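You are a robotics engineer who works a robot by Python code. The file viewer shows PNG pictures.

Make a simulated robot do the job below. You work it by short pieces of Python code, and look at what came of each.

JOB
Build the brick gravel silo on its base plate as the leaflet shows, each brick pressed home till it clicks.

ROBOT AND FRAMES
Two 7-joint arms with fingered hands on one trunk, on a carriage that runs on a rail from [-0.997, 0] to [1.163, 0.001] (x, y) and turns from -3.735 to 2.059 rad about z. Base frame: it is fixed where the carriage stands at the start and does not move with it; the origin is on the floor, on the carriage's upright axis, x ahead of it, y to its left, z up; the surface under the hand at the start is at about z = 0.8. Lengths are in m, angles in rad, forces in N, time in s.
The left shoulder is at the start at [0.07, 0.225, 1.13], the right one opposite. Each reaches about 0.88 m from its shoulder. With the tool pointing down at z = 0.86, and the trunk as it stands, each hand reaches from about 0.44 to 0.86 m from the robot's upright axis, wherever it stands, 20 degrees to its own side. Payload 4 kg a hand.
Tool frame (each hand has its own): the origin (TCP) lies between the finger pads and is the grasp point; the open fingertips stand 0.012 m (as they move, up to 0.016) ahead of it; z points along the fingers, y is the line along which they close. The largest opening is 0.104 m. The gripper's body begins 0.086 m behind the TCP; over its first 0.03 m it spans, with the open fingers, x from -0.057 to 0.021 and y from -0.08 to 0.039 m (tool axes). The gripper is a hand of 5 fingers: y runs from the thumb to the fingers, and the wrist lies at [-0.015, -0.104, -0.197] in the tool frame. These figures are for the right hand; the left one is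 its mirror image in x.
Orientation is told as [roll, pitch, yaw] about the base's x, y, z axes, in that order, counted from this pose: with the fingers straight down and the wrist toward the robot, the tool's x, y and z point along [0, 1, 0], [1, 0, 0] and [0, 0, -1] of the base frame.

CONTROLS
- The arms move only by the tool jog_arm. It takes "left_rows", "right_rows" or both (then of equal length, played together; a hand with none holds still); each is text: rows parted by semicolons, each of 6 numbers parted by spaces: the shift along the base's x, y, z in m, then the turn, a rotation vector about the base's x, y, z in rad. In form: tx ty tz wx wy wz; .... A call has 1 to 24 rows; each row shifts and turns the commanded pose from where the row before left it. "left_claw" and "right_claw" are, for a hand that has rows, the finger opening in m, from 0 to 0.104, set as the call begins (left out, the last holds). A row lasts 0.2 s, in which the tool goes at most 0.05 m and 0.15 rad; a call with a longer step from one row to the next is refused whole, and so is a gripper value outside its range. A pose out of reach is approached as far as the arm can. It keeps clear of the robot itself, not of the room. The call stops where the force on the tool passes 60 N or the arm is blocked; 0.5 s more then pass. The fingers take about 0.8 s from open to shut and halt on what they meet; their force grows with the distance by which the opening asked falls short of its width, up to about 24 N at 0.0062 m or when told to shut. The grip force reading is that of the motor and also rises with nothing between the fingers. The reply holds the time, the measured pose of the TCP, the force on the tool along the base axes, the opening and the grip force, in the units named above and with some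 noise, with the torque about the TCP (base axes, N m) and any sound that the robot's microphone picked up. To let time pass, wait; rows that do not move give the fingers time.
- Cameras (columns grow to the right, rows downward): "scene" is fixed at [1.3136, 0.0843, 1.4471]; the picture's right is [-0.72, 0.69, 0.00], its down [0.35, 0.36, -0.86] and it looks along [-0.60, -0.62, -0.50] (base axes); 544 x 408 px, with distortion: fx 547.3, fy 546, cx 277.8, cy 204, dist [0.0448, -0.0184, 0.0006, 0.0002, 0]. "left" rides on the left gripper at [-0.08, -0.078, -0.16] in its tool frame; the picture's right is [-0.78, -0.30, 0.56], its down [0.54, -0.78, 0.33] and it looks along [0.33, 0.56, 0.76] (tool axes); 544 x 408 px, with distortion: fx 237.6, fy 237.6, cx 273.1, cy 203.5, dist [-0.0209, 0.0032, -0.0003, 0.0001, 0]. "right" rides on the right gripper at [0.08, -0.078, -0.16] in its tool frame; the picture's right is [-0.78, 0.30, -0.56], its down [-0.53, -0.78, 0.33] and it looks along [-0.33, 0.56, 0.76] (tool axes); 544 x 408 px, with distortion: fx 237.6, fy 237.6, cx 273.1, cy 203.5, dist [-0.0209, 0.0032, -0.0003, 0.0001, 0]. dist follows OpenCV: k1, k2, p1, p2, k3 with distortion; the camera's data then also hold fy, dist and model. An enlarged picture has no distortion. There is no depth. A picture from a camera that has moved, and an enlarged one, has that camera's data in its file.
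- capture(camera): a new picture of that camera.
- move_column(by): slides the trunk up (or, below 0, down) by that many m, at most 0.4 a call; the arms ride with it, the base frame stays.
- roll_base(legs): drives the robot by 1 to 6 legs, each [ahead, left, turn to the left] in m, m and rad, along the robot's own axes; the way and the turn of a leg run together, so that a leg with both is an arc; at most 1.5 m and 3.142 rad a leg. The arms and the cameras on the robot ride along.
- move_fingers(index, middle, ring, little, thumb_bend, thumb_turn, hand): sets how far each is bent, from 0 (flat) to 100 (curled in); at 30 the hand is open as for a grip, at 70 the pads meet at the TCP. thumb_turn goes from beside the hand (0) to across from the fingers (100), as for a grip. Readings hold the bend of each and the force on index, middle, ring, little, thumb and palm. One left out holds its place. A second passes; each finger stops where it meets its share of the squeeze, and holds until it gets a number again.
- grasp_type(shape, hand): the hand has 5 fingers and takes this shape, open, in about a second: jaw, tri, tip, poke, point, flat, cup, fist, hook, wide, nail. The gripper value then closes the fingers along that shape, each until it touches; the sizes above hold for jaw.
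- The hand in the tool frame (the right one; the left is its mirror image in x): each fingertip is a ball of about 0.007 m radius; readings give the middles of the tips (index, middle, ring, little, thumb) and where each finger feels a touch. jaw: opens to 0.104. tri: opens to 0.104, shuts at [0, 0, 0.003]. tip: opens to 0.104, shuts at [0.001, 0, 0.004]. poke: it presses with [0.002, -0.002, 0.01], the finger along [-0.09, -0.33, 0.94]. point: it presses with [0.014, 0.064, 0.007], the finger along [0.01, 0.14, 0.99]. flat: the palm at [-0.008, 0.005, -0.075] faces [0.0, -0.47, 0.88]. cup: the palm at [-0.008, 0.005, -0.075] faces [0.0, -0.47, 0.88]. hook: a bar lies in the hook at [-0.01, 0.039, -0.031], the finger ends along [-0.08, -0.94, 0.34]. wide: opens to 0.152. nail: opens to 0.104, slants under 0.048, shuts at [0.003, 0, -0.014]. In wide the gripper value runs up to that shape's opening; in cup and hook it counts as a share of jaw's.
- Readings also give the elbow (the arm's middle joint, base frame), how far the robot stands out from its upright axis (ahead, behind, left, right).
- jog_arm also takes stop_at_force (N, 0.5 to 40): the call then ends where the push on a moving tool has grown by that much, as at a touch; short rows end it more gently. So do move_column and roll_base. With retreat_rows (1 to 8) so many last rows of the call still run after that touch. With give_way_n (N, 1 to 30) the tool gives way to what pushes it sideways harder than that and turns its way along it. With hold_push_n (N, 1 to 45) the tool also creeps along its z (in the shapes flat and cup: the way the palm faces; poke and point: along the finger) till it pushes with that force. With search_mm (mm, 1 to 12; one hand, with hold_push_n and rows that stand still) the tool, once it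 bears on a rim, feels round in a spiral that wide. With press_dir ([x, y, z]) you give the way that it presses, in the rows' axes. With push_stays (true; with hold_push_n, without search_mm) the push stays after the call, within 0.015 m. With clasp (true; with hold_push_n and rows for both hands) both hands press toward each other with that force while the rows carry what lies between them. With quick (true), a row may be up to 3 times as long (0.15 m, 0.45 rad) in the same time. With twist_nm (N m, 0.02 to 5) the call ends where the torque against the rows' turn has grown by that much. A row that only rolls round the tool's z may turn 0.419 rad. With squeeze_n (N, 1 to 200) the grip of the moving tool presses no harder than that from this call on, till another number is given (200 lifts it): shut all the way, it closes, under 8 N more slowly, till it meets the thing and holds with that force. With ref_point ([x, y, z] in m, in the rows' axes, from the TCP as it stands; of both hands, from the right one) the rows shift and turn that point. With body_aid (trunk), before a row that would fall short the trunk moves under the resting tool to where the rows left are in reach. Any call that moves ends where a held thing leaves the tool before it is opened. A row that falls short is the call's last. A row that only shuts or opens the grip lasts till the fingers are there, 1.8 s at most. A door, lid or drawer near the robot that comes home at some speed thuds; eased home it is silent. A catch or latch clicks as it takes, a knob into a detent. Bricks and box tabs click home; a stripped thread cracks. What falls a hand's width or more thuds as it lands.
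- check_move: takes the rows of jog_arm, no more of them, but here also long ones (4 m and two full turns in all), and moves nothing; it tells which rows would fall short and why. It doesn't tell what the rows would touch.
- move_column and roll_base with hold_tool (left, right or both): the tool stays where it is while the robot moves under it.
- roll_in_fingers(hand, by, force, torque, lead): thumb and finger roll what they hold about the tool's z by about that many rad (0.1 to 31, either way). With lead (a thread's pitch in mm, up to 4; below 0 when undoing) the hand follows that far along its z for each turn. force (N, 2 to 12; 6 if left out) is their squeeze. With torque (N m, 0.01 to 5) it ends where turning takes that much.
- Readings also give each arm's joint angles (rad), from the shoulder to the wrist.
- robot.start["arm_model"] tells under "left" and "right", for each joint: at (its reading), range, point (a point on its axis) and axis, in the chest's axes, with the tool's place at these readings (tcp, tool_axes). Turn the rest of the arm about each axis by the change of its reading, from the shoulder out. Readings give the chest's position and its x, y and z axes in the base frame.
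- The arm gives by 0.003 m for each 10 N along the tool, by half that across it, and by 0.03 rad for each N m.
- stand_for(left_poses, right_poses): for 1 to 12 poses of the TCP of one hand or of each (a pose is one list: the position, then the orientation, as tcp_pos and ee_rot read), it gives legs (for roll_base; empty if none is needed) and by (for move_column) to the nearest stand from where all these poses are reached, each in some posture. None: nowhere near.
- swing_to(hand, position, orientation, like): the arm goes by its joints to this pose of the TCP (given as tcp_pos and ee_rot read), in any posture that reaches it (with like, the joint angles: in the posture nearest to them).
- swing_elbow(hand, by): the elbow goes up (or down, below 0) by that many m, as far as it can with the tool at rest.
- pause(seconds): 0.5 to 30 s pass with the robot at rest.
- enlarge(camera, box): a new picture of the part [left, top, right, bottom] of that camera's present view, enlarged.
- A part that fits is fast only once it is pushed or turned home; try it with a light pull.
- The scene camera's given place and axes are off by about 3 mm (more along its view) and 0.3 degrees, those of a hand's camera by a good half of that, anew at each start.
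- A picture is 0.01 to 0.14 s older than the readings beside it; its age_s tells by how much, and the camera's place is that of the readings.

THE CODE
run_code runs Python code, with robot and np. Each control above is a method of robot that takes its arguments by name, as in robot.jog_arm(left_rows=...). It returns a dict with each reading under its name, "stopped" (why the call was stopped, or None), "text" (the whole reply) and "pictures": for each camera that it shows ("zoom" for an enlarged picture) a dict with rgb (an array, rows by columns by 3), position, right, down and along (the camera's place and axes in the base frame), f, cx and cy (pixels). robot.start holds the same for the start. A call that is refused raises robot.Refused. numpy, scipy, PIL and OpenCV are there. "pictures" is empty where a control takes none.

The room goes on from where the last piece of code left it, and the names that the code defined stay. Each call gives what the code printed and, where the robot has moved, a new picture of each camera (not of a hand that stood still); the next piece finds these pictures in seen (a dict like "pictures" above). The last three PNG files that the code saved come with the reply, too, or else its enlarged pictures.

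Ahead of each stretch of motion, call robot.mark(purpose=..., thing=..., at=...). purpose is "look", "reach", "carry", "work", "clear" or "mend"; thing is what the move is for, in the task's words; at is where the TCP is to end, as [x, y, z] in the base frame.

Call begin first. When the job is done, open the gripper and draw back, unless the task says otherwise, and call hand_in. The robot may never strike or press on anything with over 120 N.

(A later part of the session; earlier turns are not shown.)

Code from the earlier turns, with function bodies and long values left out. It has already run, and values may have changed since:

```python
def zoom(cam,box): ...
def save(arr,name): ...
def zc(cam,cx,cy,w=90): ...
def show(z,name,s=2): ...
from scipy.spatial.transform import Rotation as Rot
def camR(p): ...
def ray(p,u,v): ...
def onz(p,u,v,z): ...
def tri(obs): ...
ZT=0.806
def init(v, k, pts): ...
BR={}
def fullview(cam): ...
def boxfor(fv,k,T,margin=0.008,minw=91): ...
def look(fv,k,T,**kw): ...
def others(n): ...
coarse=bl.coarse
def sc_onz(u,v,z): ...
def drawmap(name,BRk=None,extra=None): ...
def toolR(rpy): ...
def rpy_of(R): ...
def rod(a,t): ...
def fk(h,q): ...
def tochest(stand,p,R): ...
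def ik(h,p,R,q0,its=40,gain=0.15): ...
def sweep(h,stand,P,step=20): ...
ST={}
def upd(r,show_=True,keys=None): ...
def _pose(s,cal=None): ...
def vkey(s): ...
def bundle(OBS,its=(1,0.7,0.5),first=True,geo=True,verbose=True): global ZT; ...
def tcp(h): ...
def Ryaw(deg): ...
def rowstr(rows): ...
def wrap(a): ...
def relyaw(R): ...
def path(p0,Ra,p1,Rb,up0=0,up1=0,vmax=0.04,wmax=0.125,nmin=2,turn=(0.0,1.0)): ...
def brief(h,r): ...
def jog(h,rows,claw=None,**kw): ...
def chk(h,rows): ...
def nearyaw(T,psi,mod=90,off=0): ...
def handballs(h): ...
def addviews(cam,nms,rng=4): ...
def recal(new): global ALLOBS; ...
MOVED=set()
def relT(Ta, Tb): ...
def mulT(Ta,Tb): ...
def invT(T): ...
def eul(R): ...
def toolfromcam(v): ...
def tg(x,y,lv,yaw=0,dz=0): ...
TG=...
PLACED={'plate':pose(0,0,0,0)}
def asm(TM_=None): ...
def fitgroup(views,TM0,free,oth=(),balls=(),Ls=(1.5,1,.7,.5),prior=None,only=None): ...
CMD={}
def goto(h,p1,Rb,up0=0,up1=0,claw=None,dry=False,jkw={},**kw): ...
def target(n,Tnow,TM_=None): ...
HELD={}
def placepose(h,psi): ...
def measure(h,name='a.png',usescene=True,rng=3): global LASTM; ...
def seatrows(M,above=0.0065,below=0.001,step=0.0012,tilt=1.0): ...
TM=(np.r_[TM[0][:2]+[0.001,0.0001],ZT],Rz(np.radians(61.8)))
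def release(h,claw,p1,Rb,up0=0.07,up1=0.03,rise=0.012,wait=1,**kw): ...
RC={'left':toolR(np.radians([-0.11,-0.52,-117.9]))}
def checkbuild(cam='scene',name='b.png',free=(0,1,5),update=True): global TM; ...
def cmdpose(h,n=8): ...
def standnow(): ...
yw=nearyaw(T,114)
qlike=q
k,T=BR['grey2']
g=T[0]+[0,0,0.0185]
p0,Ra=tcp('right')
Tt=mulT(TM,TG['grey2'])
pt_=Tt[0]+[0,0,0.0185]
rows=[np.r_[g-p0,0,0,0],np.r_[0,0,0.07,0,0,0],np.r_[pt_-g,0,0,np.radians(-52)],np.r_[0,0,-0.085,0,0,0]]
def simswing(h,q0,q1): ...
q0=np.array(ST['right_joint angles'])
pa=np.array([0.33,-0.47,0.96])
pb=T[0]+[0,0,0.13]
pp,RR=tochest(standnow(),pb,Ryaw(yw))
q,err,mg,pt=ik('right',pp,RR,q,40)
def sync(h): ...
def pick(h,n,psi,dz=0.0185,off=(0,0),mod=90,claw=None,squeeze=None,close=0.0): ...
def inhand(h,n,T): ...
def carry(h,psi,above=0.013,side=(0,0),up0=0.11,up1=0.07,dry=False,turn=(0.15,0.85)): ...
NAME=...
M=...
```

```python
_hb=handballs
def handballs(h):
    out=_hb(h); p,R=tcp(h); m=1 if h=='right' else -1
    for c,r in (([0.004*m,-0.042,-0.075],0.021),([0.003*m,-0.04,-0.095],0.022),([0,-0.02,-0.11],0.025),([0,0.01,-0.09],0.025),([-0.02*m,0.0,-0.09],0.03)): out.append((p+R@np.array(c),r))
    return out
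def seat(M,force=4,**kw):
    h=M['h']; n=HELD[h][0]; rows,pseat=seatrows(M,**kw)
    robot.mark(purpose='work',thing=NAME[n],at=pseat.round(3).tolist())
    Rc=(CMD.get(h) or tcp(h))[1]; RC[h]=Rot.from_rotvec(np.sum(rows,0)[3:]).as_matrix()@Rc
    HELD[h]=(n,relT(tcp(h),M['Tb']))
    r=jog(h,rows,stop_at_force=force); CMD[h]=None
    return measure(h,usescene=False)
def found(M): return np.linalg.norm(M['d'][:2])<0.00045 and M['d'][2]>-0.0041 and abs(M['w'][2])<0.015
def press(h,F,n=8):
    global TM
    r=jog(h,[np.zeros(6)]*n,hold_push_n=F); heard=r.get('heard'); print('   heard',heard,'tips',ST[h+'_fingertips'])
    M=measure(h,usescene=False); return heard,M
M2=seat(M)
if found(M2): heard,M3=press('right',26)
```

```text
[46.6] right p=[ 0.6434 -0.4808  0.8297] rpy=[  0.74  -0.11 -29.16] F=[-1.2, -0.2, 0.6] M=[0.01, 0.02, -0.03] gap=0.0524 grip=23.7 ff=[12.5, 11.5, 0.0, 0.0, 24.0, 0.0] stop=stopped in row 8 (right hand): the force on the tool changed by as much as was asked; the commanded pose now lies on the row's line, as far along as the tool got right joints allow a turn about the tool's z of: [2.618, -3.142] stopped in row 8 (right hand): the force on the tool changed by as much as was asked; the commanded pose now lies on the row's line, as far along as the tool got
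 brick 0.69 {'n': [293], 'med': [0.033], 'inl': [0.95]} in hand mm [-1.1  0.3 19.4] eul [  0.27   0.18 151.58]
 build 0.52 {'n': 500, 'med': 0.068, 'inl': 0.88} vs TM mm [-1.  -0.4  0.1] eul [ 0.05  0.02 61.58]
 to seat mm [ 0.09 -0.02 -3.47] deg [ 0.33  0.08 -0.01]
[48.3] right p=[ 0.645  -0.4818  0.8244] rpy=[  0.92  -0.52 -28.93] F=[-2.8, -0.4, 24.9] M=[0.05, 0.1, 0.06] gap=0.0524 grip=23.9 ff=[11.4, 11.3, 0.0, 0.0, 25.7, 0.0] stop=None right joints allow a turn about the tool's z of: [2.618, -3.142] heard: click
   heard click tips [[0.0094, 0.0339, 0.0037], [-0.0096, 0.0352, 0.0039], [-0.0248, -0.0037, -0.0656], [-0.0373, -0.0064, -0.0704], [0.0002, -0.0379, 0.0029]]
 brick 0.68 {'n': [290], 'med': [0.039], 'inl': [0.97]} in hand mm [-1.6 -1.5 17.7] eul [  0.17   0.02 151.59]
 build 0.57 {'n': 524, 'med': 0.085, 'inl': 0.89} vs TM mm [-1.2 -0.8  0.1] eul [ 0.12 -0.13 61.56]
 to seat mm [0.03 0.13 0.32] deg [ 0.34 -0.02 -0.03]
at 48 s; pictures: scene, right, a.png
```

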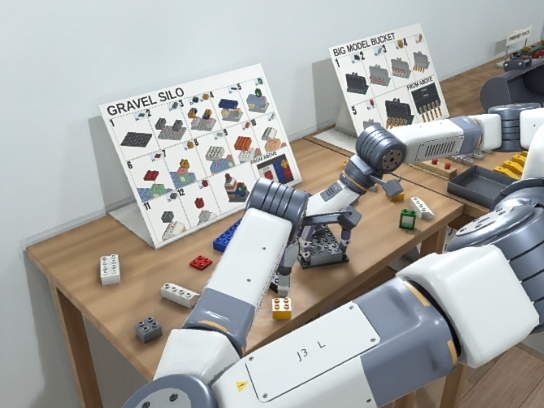

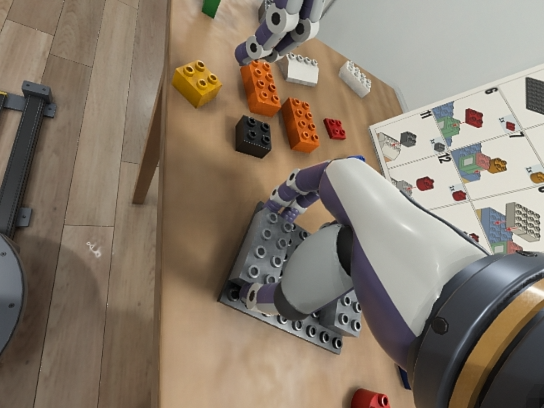

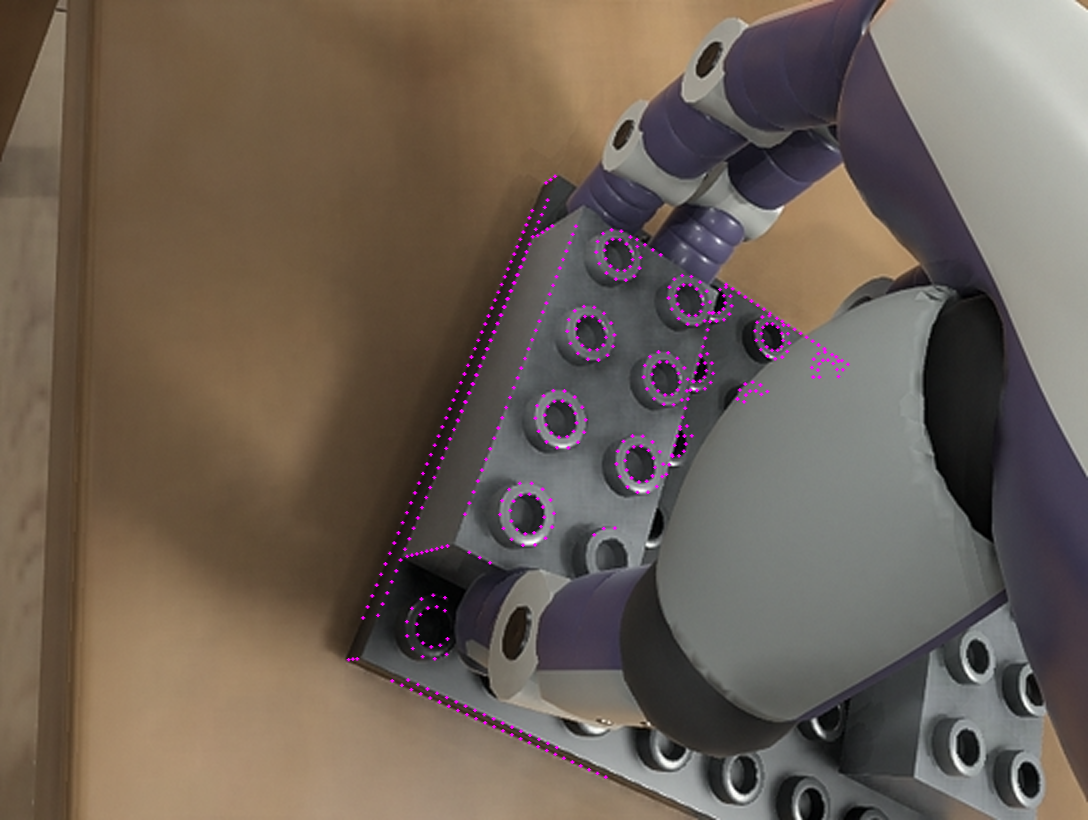

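```python
def release(h,claw,p1,Rb,up0=0.07,up1=0.03,rise=0.012,wait=1,thing=None,**kw):
    global TM
    p,R=tcp(h); Rc=RC.get(h,R); tips=np.array(ST[h+'_fingertips']).mean(0)
    pc,Rq=cmdpose(h,4); pc=pc+Rq@tips-Rc@tips
    print('   commanded minus measured mm',((pc-p)*1e3).round(1),'F',ST[h+'_wrist_force'][2])
    n=HELD[h][0] if HELD.get(h) else None
    robot.mark(purpose='clear',thing=thing or NAME[n],at=np.round(p1,3).tolist())
    un=max(0,p[2]-pc[2])+0.0005
    rows=[np.r_[0,0,un,0,0,0]]+[np.zeros(6)]*wait+[np.r_[0,0,rise,0,0,0]]
    more,Pk=path(pc+[0,0,un+rise],Rc,np.array(p1,float),Rb,up0,up1,**{'turn':(0.2,0.95),**kw}); rows+=more
    r=jog(h,rows[:24],claw)
    if len(rows)>24 and not r['stopped']: r=jog(h,rows[24:])
    CMD[h]=None; HELD[h]=None
    print('   off by mm',((tcp(h)[0]-p1)*1e3).round(1),'deg',np.degrees(Rot.from_matrix(tcp(h)[1]@Rb.T).as_rotvec()).round(2),'q',ST[h+'_joint angles'])
    return r
def done(h,claw,nxt,psi,hz=0.085,mod=90,**kw):
    global TM
    n=HELD[h][0]; PLACED[n]=relT(LASTM['Ta'],LASTM['Tt']); Ta=LASTM['Ta']; TM=(np.r_[Ta[0][:2],ZT],Rz(yawof(Ta[1])))
    k,T=BR[nxt]; return release(h,claw,T[0]+[0,0,hz],Ryaw(nearyaw(T,psi,mod)),**kw)
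r=done('right',0.078,'black2',11)
va=checkbuild('scene')
```

```text
commanded minus measured mm [ -1.6   1.4 -15.2] F 24.9
[51.8] right p=[ 0.4292 -0.5945  0.8835] rpy=[ -0.17   0.17 -78.95] F=[0.2, 0.3, 0.3] M=[-0.02, 0.01, 0.01] gap=0.0781 grip=0.1 ff=[0.1, 0.0, 0.1, 0.1, 0.0, 0.0] stop=None right joints allow a turn about the tool's z of: [2.443, -3.316]
   off by mm [-1.1 -0.3 -2. ] deg [0.14 0.2  0.16] q [1.211, 0.935, -1.251, 1.866, 0.937, -1.175, 0.778]
 build from scene 0.62 {'n': 1209, 'med': 0.068, 'inl': 0.86} shift mm [-0.28  1.74  0.  ] yaw [ 0.    0.   61.73]
at 52 s; pictures: scene, right, b.png
```

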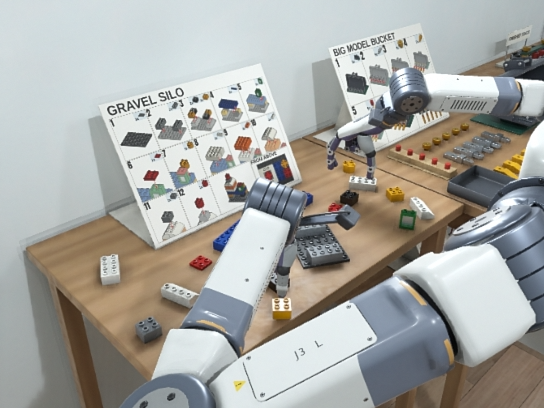

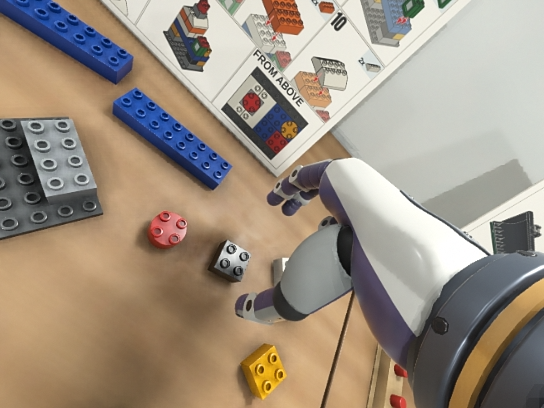

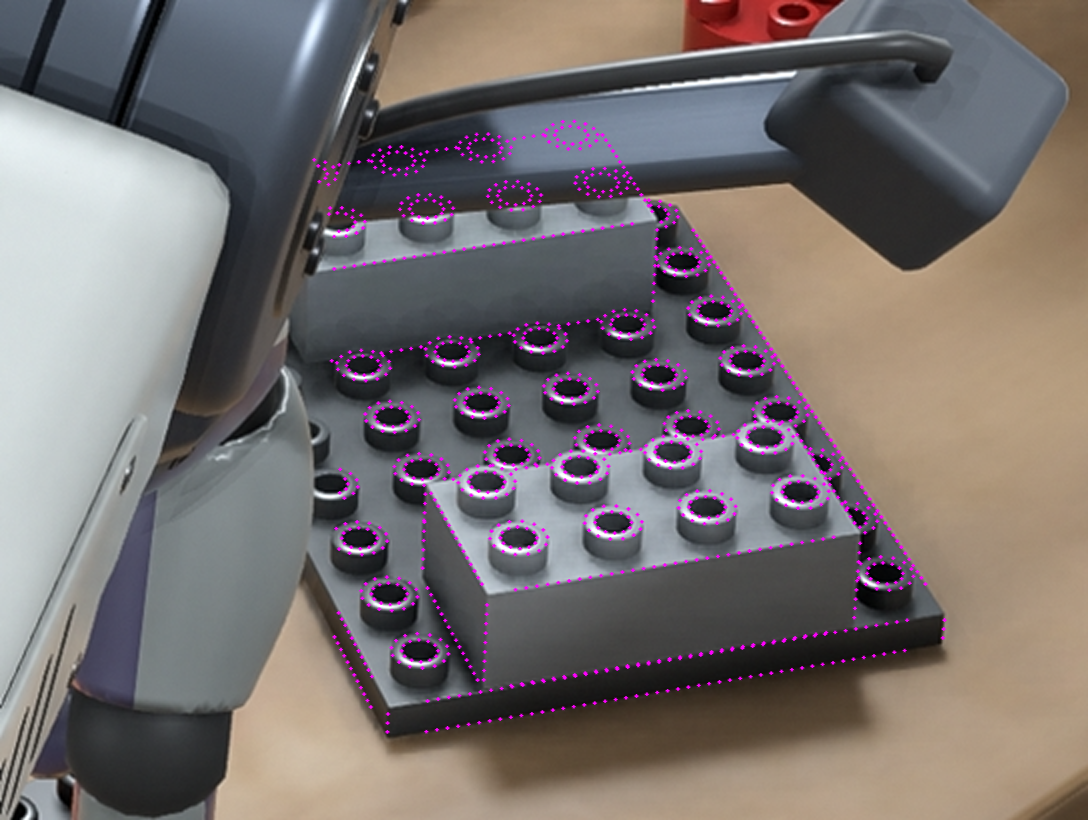

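```python
def armballs(h,p,R,q=None):
    m=1 if h=='right' else -1
    L=[([0,0.035,-0.005],.022),([0,-0.035,-0.005],.016),([-0.015*m,0.04,-0.045],.035),([0,-0.045,-0.05],.022),([-0.015*m,0,-0.09],.045),([-0.015*m,-0.035,-0.12],.045),([-0.015*m,-0.07,-0.155],.045),([-0.015*m,-0.104,-0.197],.052),([0.08*m,-0.078,-0.165],.027),([0.04*m,-0.08,-0.165],.018)]
    out=[(p+R@np.array(c),r) for c,r in L]
    if q is not None:
        sx,hd,sz=standnow(); el=Rz(hd)@fk(h,q)[3][3]+[sx,0,sz]; w=out[7][0]
        out+=[(w+(el-w)*s,0.045+0.015*s) for s in np.linspace(.15,1,6)]
    return out
def handgap(h,p,R,po=None,Ro=None):
    o='left' if h=='right' else 'right'
    def qq(hh,p,R):
        q=np.array(ST[hh+'_joint angles']); p0,R0_=tcp(hh)
        for s in (.25,.5,.75,1):
            y=relyaw(R0_)+(relyaw(R)-relyaw(R0_))*s-np.pi/2; pp,RR=tochest(standnow(),p0+(p-p0)*s,toolR([0,0,y])); q=ik(hh,pp,RR,q,15)[0]
        return q
    if po is None: po,Ro=tcp(o)
    A_=armballs(h,p,R,qq(h,p,R));B_=armballs(o,po,Ro,qq(o,po,Ro))
    return round(min(np.linalg.norm(a-b)-ra-rb for a,ra in A_ for b,rb in B_),3)
def seatpose(n,psi,dz=0.018):
    Tt=mulT(TM,TG[n]); return Tt[0]+[0,0,dz],Ryaw(nearyaw(Tt,psi))
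def hovpose(n,psi,hz=0.085,d=(0,0,0)):
    T=BR[n][1]; return T[0]+[0,0,hz]+np.array(d),Ryaw(nearyaw(T,psi))
print('yellow1 vs right now',handgap('left',*seatpose('yellow1',-28)))
print('black2 vs left at black1',handgap('right',*seatpose('black2',-28),*hovpose('black1',-4)),handgap('right',*seatpose('black2',-28),*hovpose('black1',-4,d=(0.04,0,0))))
print('black1 vs right at yellow2',handgap('left',*seatpose('black1',-28),*hovpose('yellow2',-29)))
print('yellow2 vs left at blue1',handgap('right',*seatpose('yellow2',-28),*hovpose('blue1',-74)),handgap('right',*seatpose('yellow2',-28),*hovpose('blue1',-74,d=(0.1,0.03,0))))
```

```text
yellow1 vs right now 0.046
black2 vs left at black1 0.01 0.043
black1 vs right at yellow2 0.163
yellow2 vs left at blue1 0.079 0.109
at 52 s; pictures: none, as the robot has not moved
```

```python
if pick('left','yellow1',-42):
    carry('left',-28,up0=0.13); M=measure('left')
```

```text
[52.6] left p=[ 0.808  -0.4283  0.8179] rpy=[   0.17    0.   -132.01] F=[-0.2, 0.3, -0.6] M=[0.0, 0.04, 0.03] gap=0.0487 grip=0.1 ff=[0.0, 0.0, 0.0, 0.0, 0.0, 0.0] stop=None left joints allow a turn about the tool's z of: [3.665, -1.222]
   off by mm [ 0.1  1.8 -1.1] deg [-0.11 -0.13 -0.33]
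[54.4] left p=[ 0.8081 -0.4286  0.8178] rpy=[   0.17    0.   -131.95] F=[-1.4, 0.2, 1.3] M=[-0.03, 0.03, 0.0] gap=0.0239 grip=24.2 ff=[11.2, 10.9, 0.0, 0.0, 22.1, 0.1] stop=None left joints allow a turn about the tool's z of: [3.665, -1.222]
   tips [[-0.0082, 0.0186, 0.0046], [0.0089, 0.0195, 0.0042], [0.0248, -0.0071, -0.0613], [0.0373, -0.0072, -0.0677], [-0.0013, -0.0212, 0.0031]] touch [[-0.009, 0.0149, 0.0037], [0.0089, 0.0158, 0.0037], None, None, [-0.0001, -0.0167, 0.0031]]
   in hand 0.56 {'n': [164], 'med': [0.054], 'inl': [0.92]} [ 1.9 -1.1 16.4] moved [2.4 1.  0.9] [ -0.7    1.   139.93] was 138.32
[56.9] left p=[ 0.6083 -0.5726  0.8563] rpy=[   0.      0.11 -120.49] F=[-0.6, -0.2, 0.1] M=[-0.03, -0.01, 0.0] gap=0.0234 grip=24.2 ff=[11.0, 12.0, 0.0, 0.0, 23.1, 0.0] stop=None left joints allow a turn about the tool's z of: [2.269, -2.443]
   off by mm [-0.9 -0.2  0.8] deg [ 0.1  -0.06 -0.35]
   q [1.045, 0.295, -1.129, 1.676, 0.696, -1.34, 0.637] elbow [0.9514, -0.3542, 0.97]
 brick 0.7 {'n': [171], 'med': [0.028], 'inl': [0.98]} in hand mm [ 1.3 -1.3 18.5] eul [ -0.97   0.8  150.36]
 build 0.71 {'n': 2126, 'med': 0.075, 'inl': 0.83} vs TM mm [-1.  -0.4  0.1] eul [ 0.03 -0.24 61.66]
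 to seat mm [  0.22  -0.78 -11.78] deg [-0.23  1.07  1.3 ]
 scene 0.34 {'n': [73], 'med': [0.061], 'inl': [0.48]} {'n': 931, 'med': 0.067, 'inl': 0.88} TM shift [-0.17 -0.01  0.  ] -0.0 disagreement mm [-0.12  0.04  0.1 ]
at 57 s; pictures: scene, left, c.png, a.png, b.png
```

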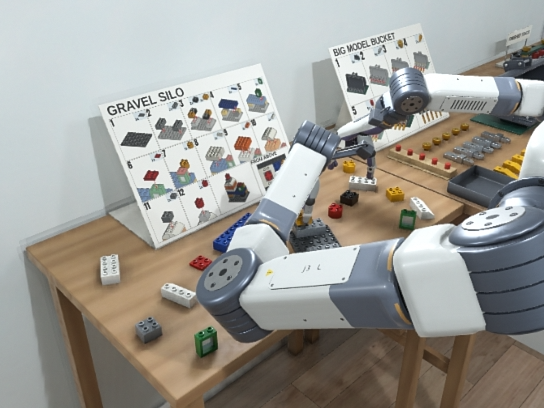

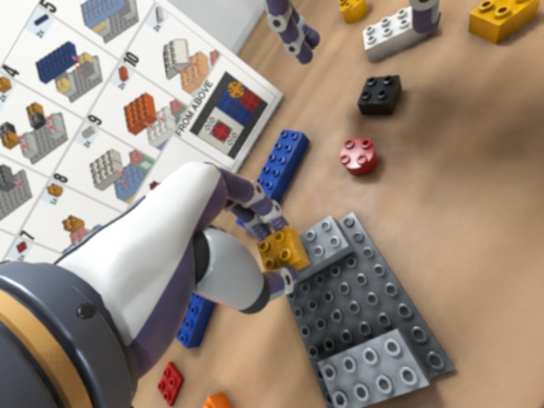

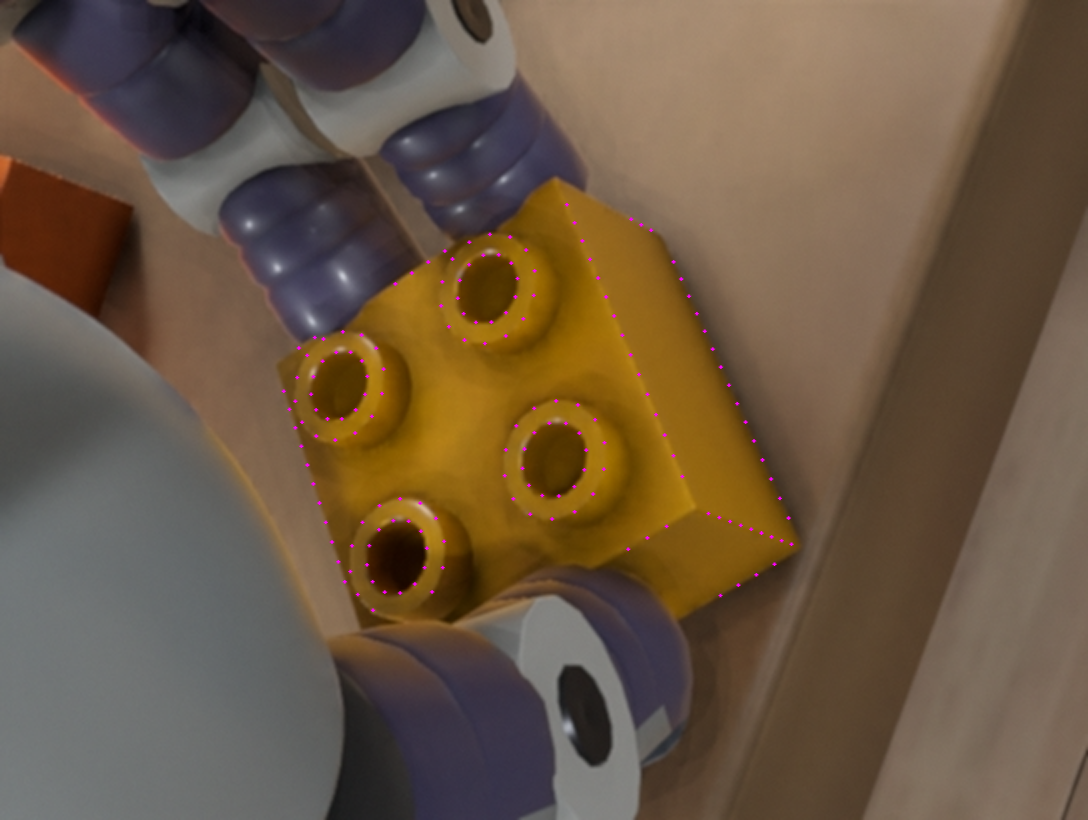

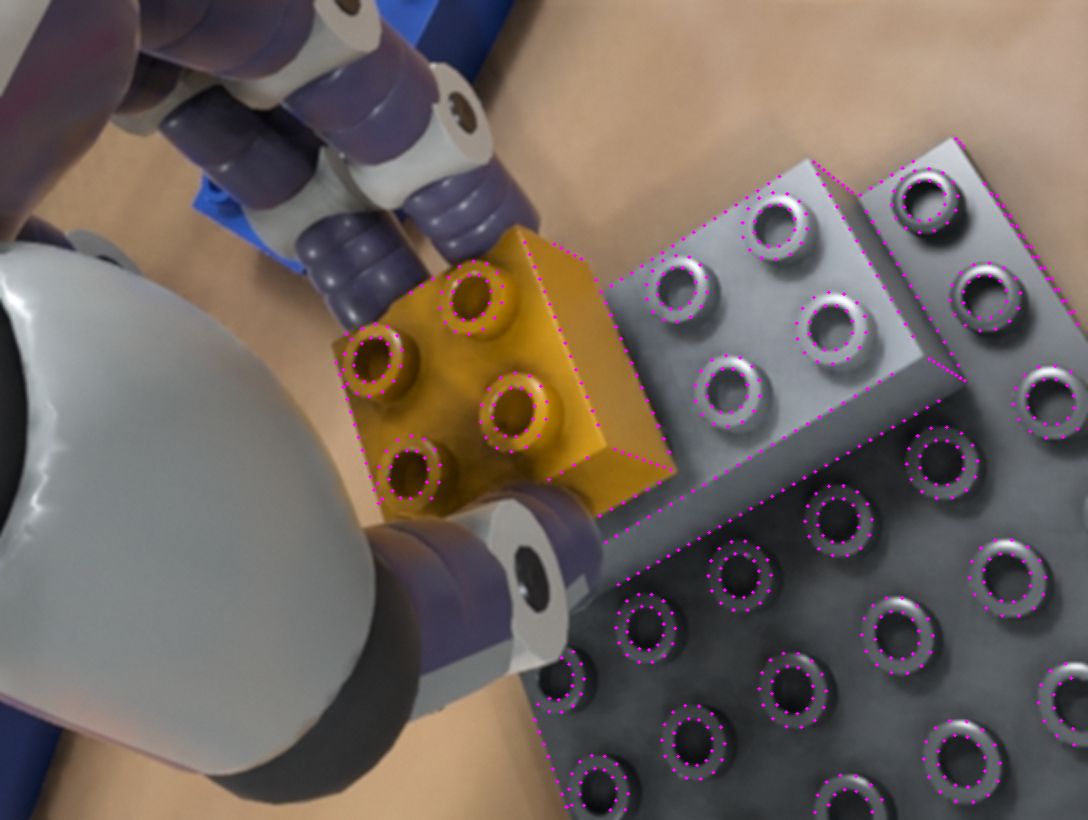

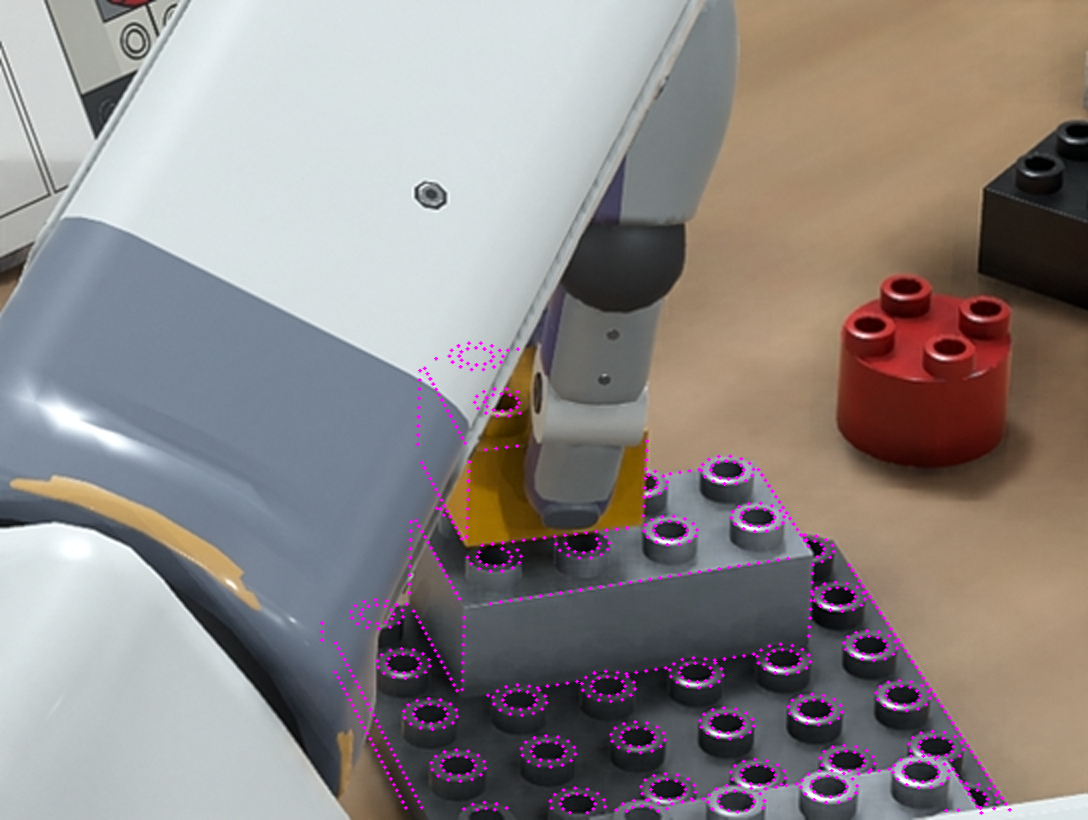

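```python
M2=seat(M)
if found(M2): heard,M3=press('left',19,7)
```

```text
[59.0] left p=[ 0.6104 -0.5729  0.8481] rpy=[  -0.63   -0.69 -118.89] F=[-0.2, 0.6, 0.1] M=[-0.01, 0.0, -0.03] gap=0.0234 grip=24.3 ff=[11.6, 12.1, 0.0, 0.1, 23.7, 0.0] stop=stopped in row 8 (left hand): the force on the tool changed by as much as was asked; the commanded pose now lies on the row's line, as far along as the tool got left joints allow a turn about the tool's z of: [2.269, -2.443] stopped in row 8 (left hand): the force on the tool changed by as much as was asked; the commanded pose now lies on the row's line, as far along as the tool got
 brick 0.77 {'n': [172], 'med': [0.027], 'inl': [0.99]} in hand mm [ 0.7 -1.2 17.7] eul [ -0.17  -0.43 151.68]
 build 0.69 {'n': 2034, 'med': 0.07, 'inl': 0.84} vs TM mm [-1.2  0.3  0.5] eul [ 0.09 -0.19 61.77]
 to seat mm [-1.13 -0.02 -4.02] deg [-0.14 -0.31  0.09]
at 59 s; pictures: scene, left, a.png
```

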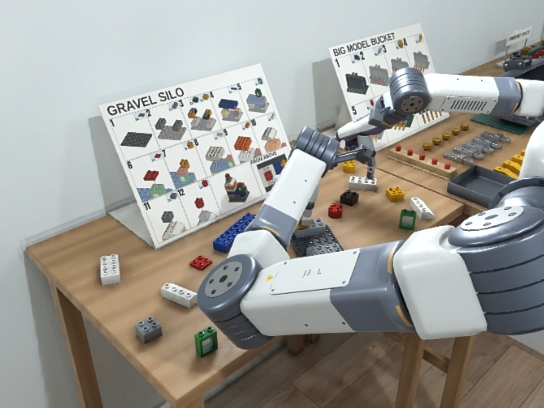

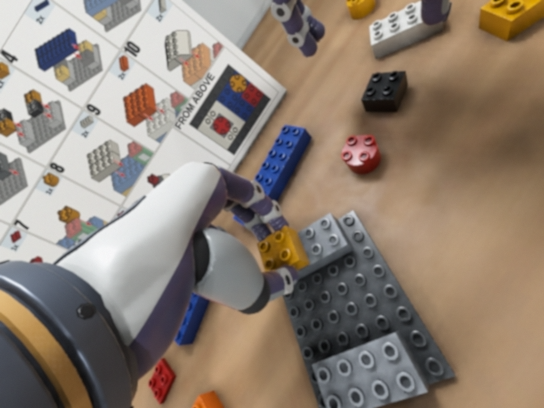

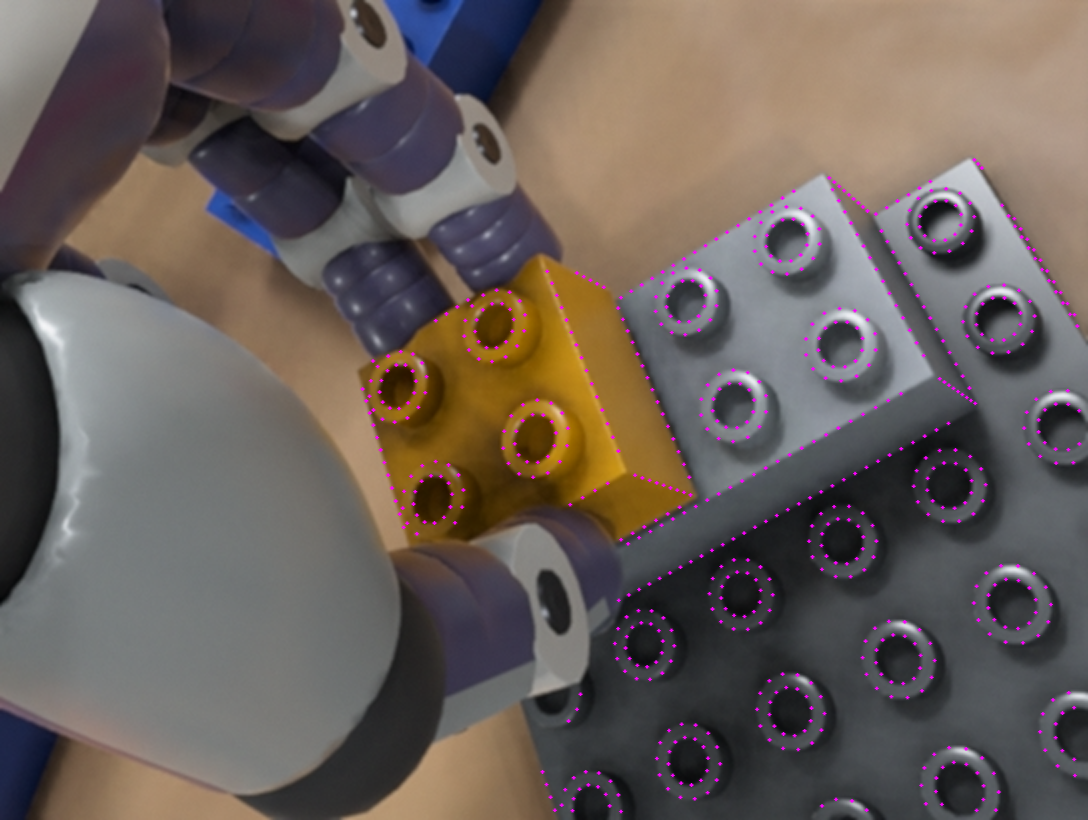

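```python
def nudge(M,force=4):
    h=M['h']; d=M['d']; w=M['w']*[0,0,1]
    rows=[np.r_[d[0],d[1],0,w],np.zeros(6)]+[np.r_[0,0,-0.001,0,0,0]]*5
    RC[h]=Rot.from_rotvec(w).as_matrix()@RC[h]
    jog(h,rows,stop_at_force=force); return measure(h,usescene=False)
M2=nudge(M2)
if found(M2): heard,M3=press('left',19,7)
```

```text
[60.9] left p=[ 0.6081 -0.5728  0.847 ] rpy=[  -0.63   -0.69 -118.89] F=[-0.1, -0.1, 0.1] M=[0.0, -0.02, -0.03] gap=0.0233 grip=24.3 ff=[11.4, 12.3, 0.1, 0.0, 23.5, 0.0] stop=stopped in row 7 (left hand): the force on the tool changed by as much as was asked; the commanded pose now lies on the row's line, as far along as the tool got left joints allow a turn about the tool's z of: [2.269, -2.443] stopped in row 7 (left hand): the force on the tool changed by as much as was asked; the commanded pose now lies on the row's line, as far along as the tool got
 brick 0.76 {'n': [168], 'med': [0.027], 'inl': [0.98]} in hand mm [ 1.7 -1.4 18.9] eul [  0.     0.25 151.49]
 build 0.68 {'n': 2022, 'med': 0.073, 'inl': 0.84} vs TM mm [-1.2  0.  -1.1] eul [ 0.07 -0.16 61.53]
 to seat mm [ 0.02 -0.02 -3.23] deg [0.3  0.21 0.04]
[62.5] left p=[ 0.6083 -0.5731  0.8433] rpy=[  -0.86   -1.32 -118.89] F=[2.0, 1.5, 19.4] M=[0.11, -0.04, 0.06] gap=0.0242 grip=23.7 ff=[12.1, 12.4, 0.0, 0.1, 27.0, 0.0] stop=None left joints allow a turn about the tool's z of: [2.269, -1.222] heard: click
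   heard click tips [[-0.0082, 0.0186, 0.0046], [0.0098, 0.0191, 0.0026], [0.0255, -0.0051, -0.0655], [0.0372, -0.0052, -0.0704], [0.0011, -0.0218, 0.0026]]
 brick 0.67 {'n': [176], 'med': [0.038], 'inl': [0.98]} in hand mm [ 0.9 -2.4 16.5] eul [  0.06  -0.   151.38]
 build 0.64 {'n': 1964, 'med': 0.072, 'inl': 0.84} vs TM mm [-1.4  1.   1. ] eul [ 0.06 -0.13 61.55]
 to seat mm [0.01 0.14 0.21] deg [ 0.19 -0.04  0.17]
at 63 s; pictures: scene, left, a.png
```

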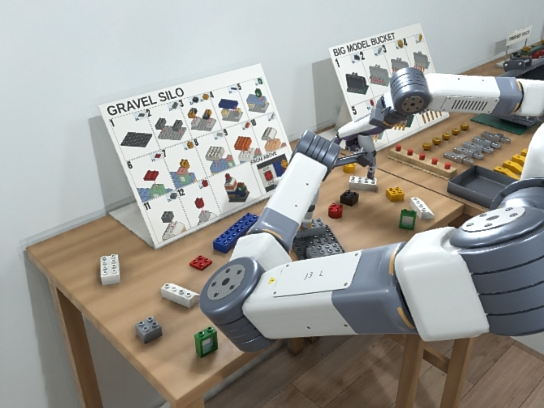

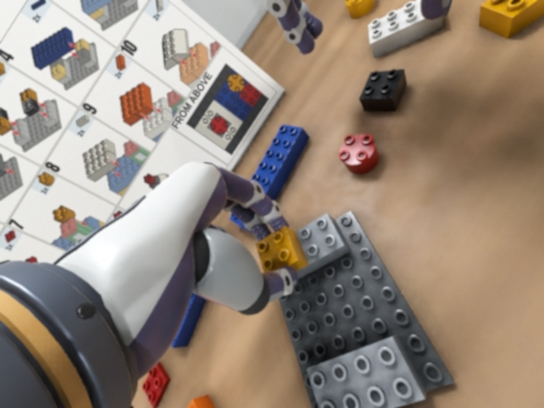

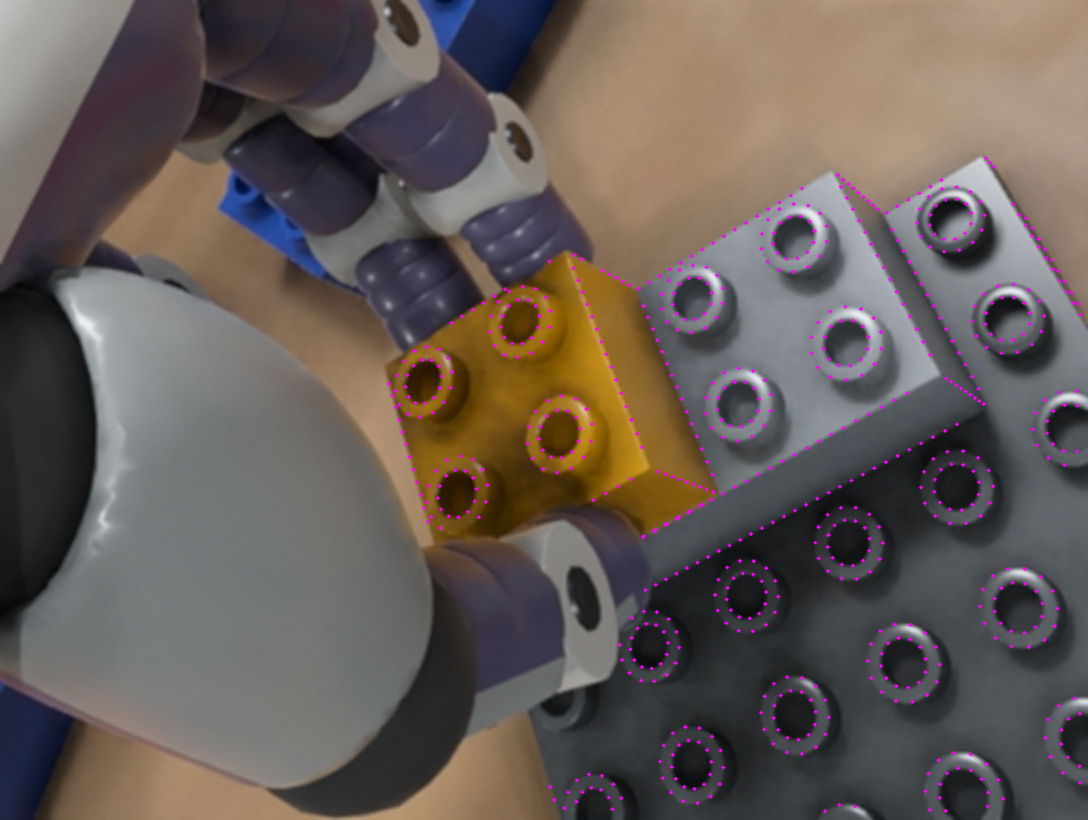

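```python
def done(h,claw,nxt,psi,hz=0.085,mod=90,d=(0,0,0),**kw):
    global TM
    n=HELD[h][0]; PLACED[n]=relT(LASTM['Ta'],LASTM['Tt']); Ta=LASTM['Ta']; TM=(np.r_[Ta[0][:2],ZT],Rz(yawof(Ta[1])))
    k,T=BR[nxt]; return release(h,claw,T[0]+[0,0,hz]+np.array(d),Ryaw(nearyaw(T,psi,mod)),**kw)
def goto(h,p1,Rb,up0=0,up1=0,claw=None,dry=False,jkw={},settle=0,**kw):
    p0,Ra=CMD.get(h) or tcp(h); p1=np.array(p1,float); rows,Pk=path(p0,Ra,p1,Rb,up0,up1,**kw); rows+=[np.zeros(6)]*settle
    if dry: print(len(rows),chk(h,rows[:24])); return Pk
    r=jog(h,rows[:24],claw,**jkw)
    if len(rows)>24 and not r['stopped']: r=jog(h,rows[24:],None,**jkw)
    CMD[h]=None if r['stopped'] else (p1,Rb)
    print('   off by mm',((tcp(h)[0]-p1)*1e3).round(1),'deg',np.degrees(Rot.from_matrix(tcp(h)[1]@Rb.T).as_rotvec()).round(2))
    return r
def carry(h,psi,above=0.013,side=(0,0),up0=0.11,up1=0.07,dry=False,turn=(0.15,0.85)):
    n=HELD[h][0]; p,Rb=placepose(h,psi); hov=p+[0,0,above]+TM[1]@np.r_[side,0]
    if dry: return goto(h,hov,Rb,up0=up0,up1=up1,turn=turn,dry=True)
    robot.mark(purpose='carry',thing=NAME[n],at=p.round(3).tolist())
    r=goto(h,hov,Rb,up0=up0,up1=up1,turn=turn,settle=2); print('   q',ST[h+'_joint angles'],'elbow',ST[h+'_elbow']); return r
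def brief(h,r):
    p,R=tcp(h)
    t=r['text'].split('\n'); extra=[l for l in t if not l.startswith(('left_','right_','trunk travel','robot x','stands out','chest','clock','left joints allow','right joints allow','stopped in'))]
    print(f"[{r.get('clock')}] {h} p={p.round(4)} rpy={np.degrees(ST[h+'_ee_rot']).round(2)} F={ST[h+'_wrist_force']} gap={ST[h+'_finger_gap']} ff={ST[h+'_finger forces']} stop={(r['stopped'] or '')[:90]}",*extra)
r=done('left',0.048,'black1',-4,d=(0.04,0,0.01))
va=checkbuild('left')
print(handgap('right',*seatpose('black2',-28)))
if pick('right','black2',11,claw=0.048):
    carry('right',-28,side=(0,0.005),up0=0.12); M=measure('right')
```

```text
commanded minus measured mm [  0.1   0.5 -12.5] F 19.4
[65.4] left p=[ 0.8012 -0.4872  0.8956] rpy=[ -0.06   0.29 -94.37] F=[-0.3, 0.3, -0.4] gap=0.0485 ff=[0.0, 0.2, 0.0, 0.0, 0.0, 0.0] stop=
   off by mm [-0.9  0.1  0.1] deg [ 0.29  0.04 -0.12] q [0.892, 0.791, -0.918, 2.244, 0.691, -1.639, 1.019]
 build from left 0.6 {'n': 1777, 'med': 0.191, 'inl': 0.53} shift mm [ 1.01 -1.29  0.  ] yaw [ 0.    0.   61.43]
0.044
[66.8] right p=[ 0.4302 -0.5943  0.8185] rpy=[ -0.11   0.11 -78.9 ] F=[0.6, 0.6, 0.0] gap=0.0463 ff=[0.1, 0.1, 0.0, 0.1, 0.0, 0.1] stop=
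   off by mm [-0.1 -0.1 -0.5] deg [0.09 0.13 0.22]
[68.2] right p=[ 0.4302 -0.5943  0.8188] rpy=[ -0.11   0.   -78.9 ] F=[-0.4, -0.7, 0.4] gap=0.0259 ff=[7.5, 5.9, 0.0, 0.1, 13.5, 0.1] stop=
   tips [[0.0084, 0.0187, 0.0048], [-0.0086, 0.0202, 0.0035], [-0.0249, -0.007, -0.0569], [-0.036, -0.0079, -0.0629], [0.0003, -0.0218, 0.0023]] touch [[0.0092, 0.0145, 0.0042], [-0.0092, 0.0157, 0.0038], None, None, [-0.0002, -0.0174, 0.0033]]
   in hand 0.45 {'n': [167], 'med': [0.061], 'inl': [0.95]} [-1.1 -0.4 18.7] moved [-1.4  0.1 -0.4] [  -0.2    -0.44 -167.64] was -169.11
[70.9] right p=[ 0.5784 -0.5537  0.8568] rpy=[   0.17   -0.11 -119.35] F=[0.5, -1.1, 0.3] gap=0.0223 ff=[12.4, 10.7, 0.0, 0.0, 23.0, 0.0] stop=
   off by mm [ 0.3  1.  -1. ] deg [-0.18 -0.09  0.36]
   q [1.237, 0.403, -1.407, 1.815, 0.646, -1.847, 1.777] elbow [0.3084, -0.3759, 1.0267]
 brick 0.57 {'n': [161], 'med': [0.057], 'inl': [0.95]} in hand mm [-2.6  0.7 15.7] eul [ -0.31  -1.38 151.62]
 build 0.71 {'n': 2385, 'med': 0.079, 'inl': 0.85} vs TM mm [-1.1 -1.   1.5] eul [-0.04 -0.1  61.49]
 to seat mm [  4.71  -4.   -13.61] deg [-0.86 -1.15 -0.13]
 scene 0.59 {'n': [120], 'med': [0.064], 'inl': [0.85]} {'n': 539, 'med': 0.215, 'inl': 0.47} TM shift [0.1  0.04 0.  ] -0.21 disagreement mm [-1.27  1.24  0.25]
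at 71 s; pictures: scene, right, left, c.png, a.png, b.png
```

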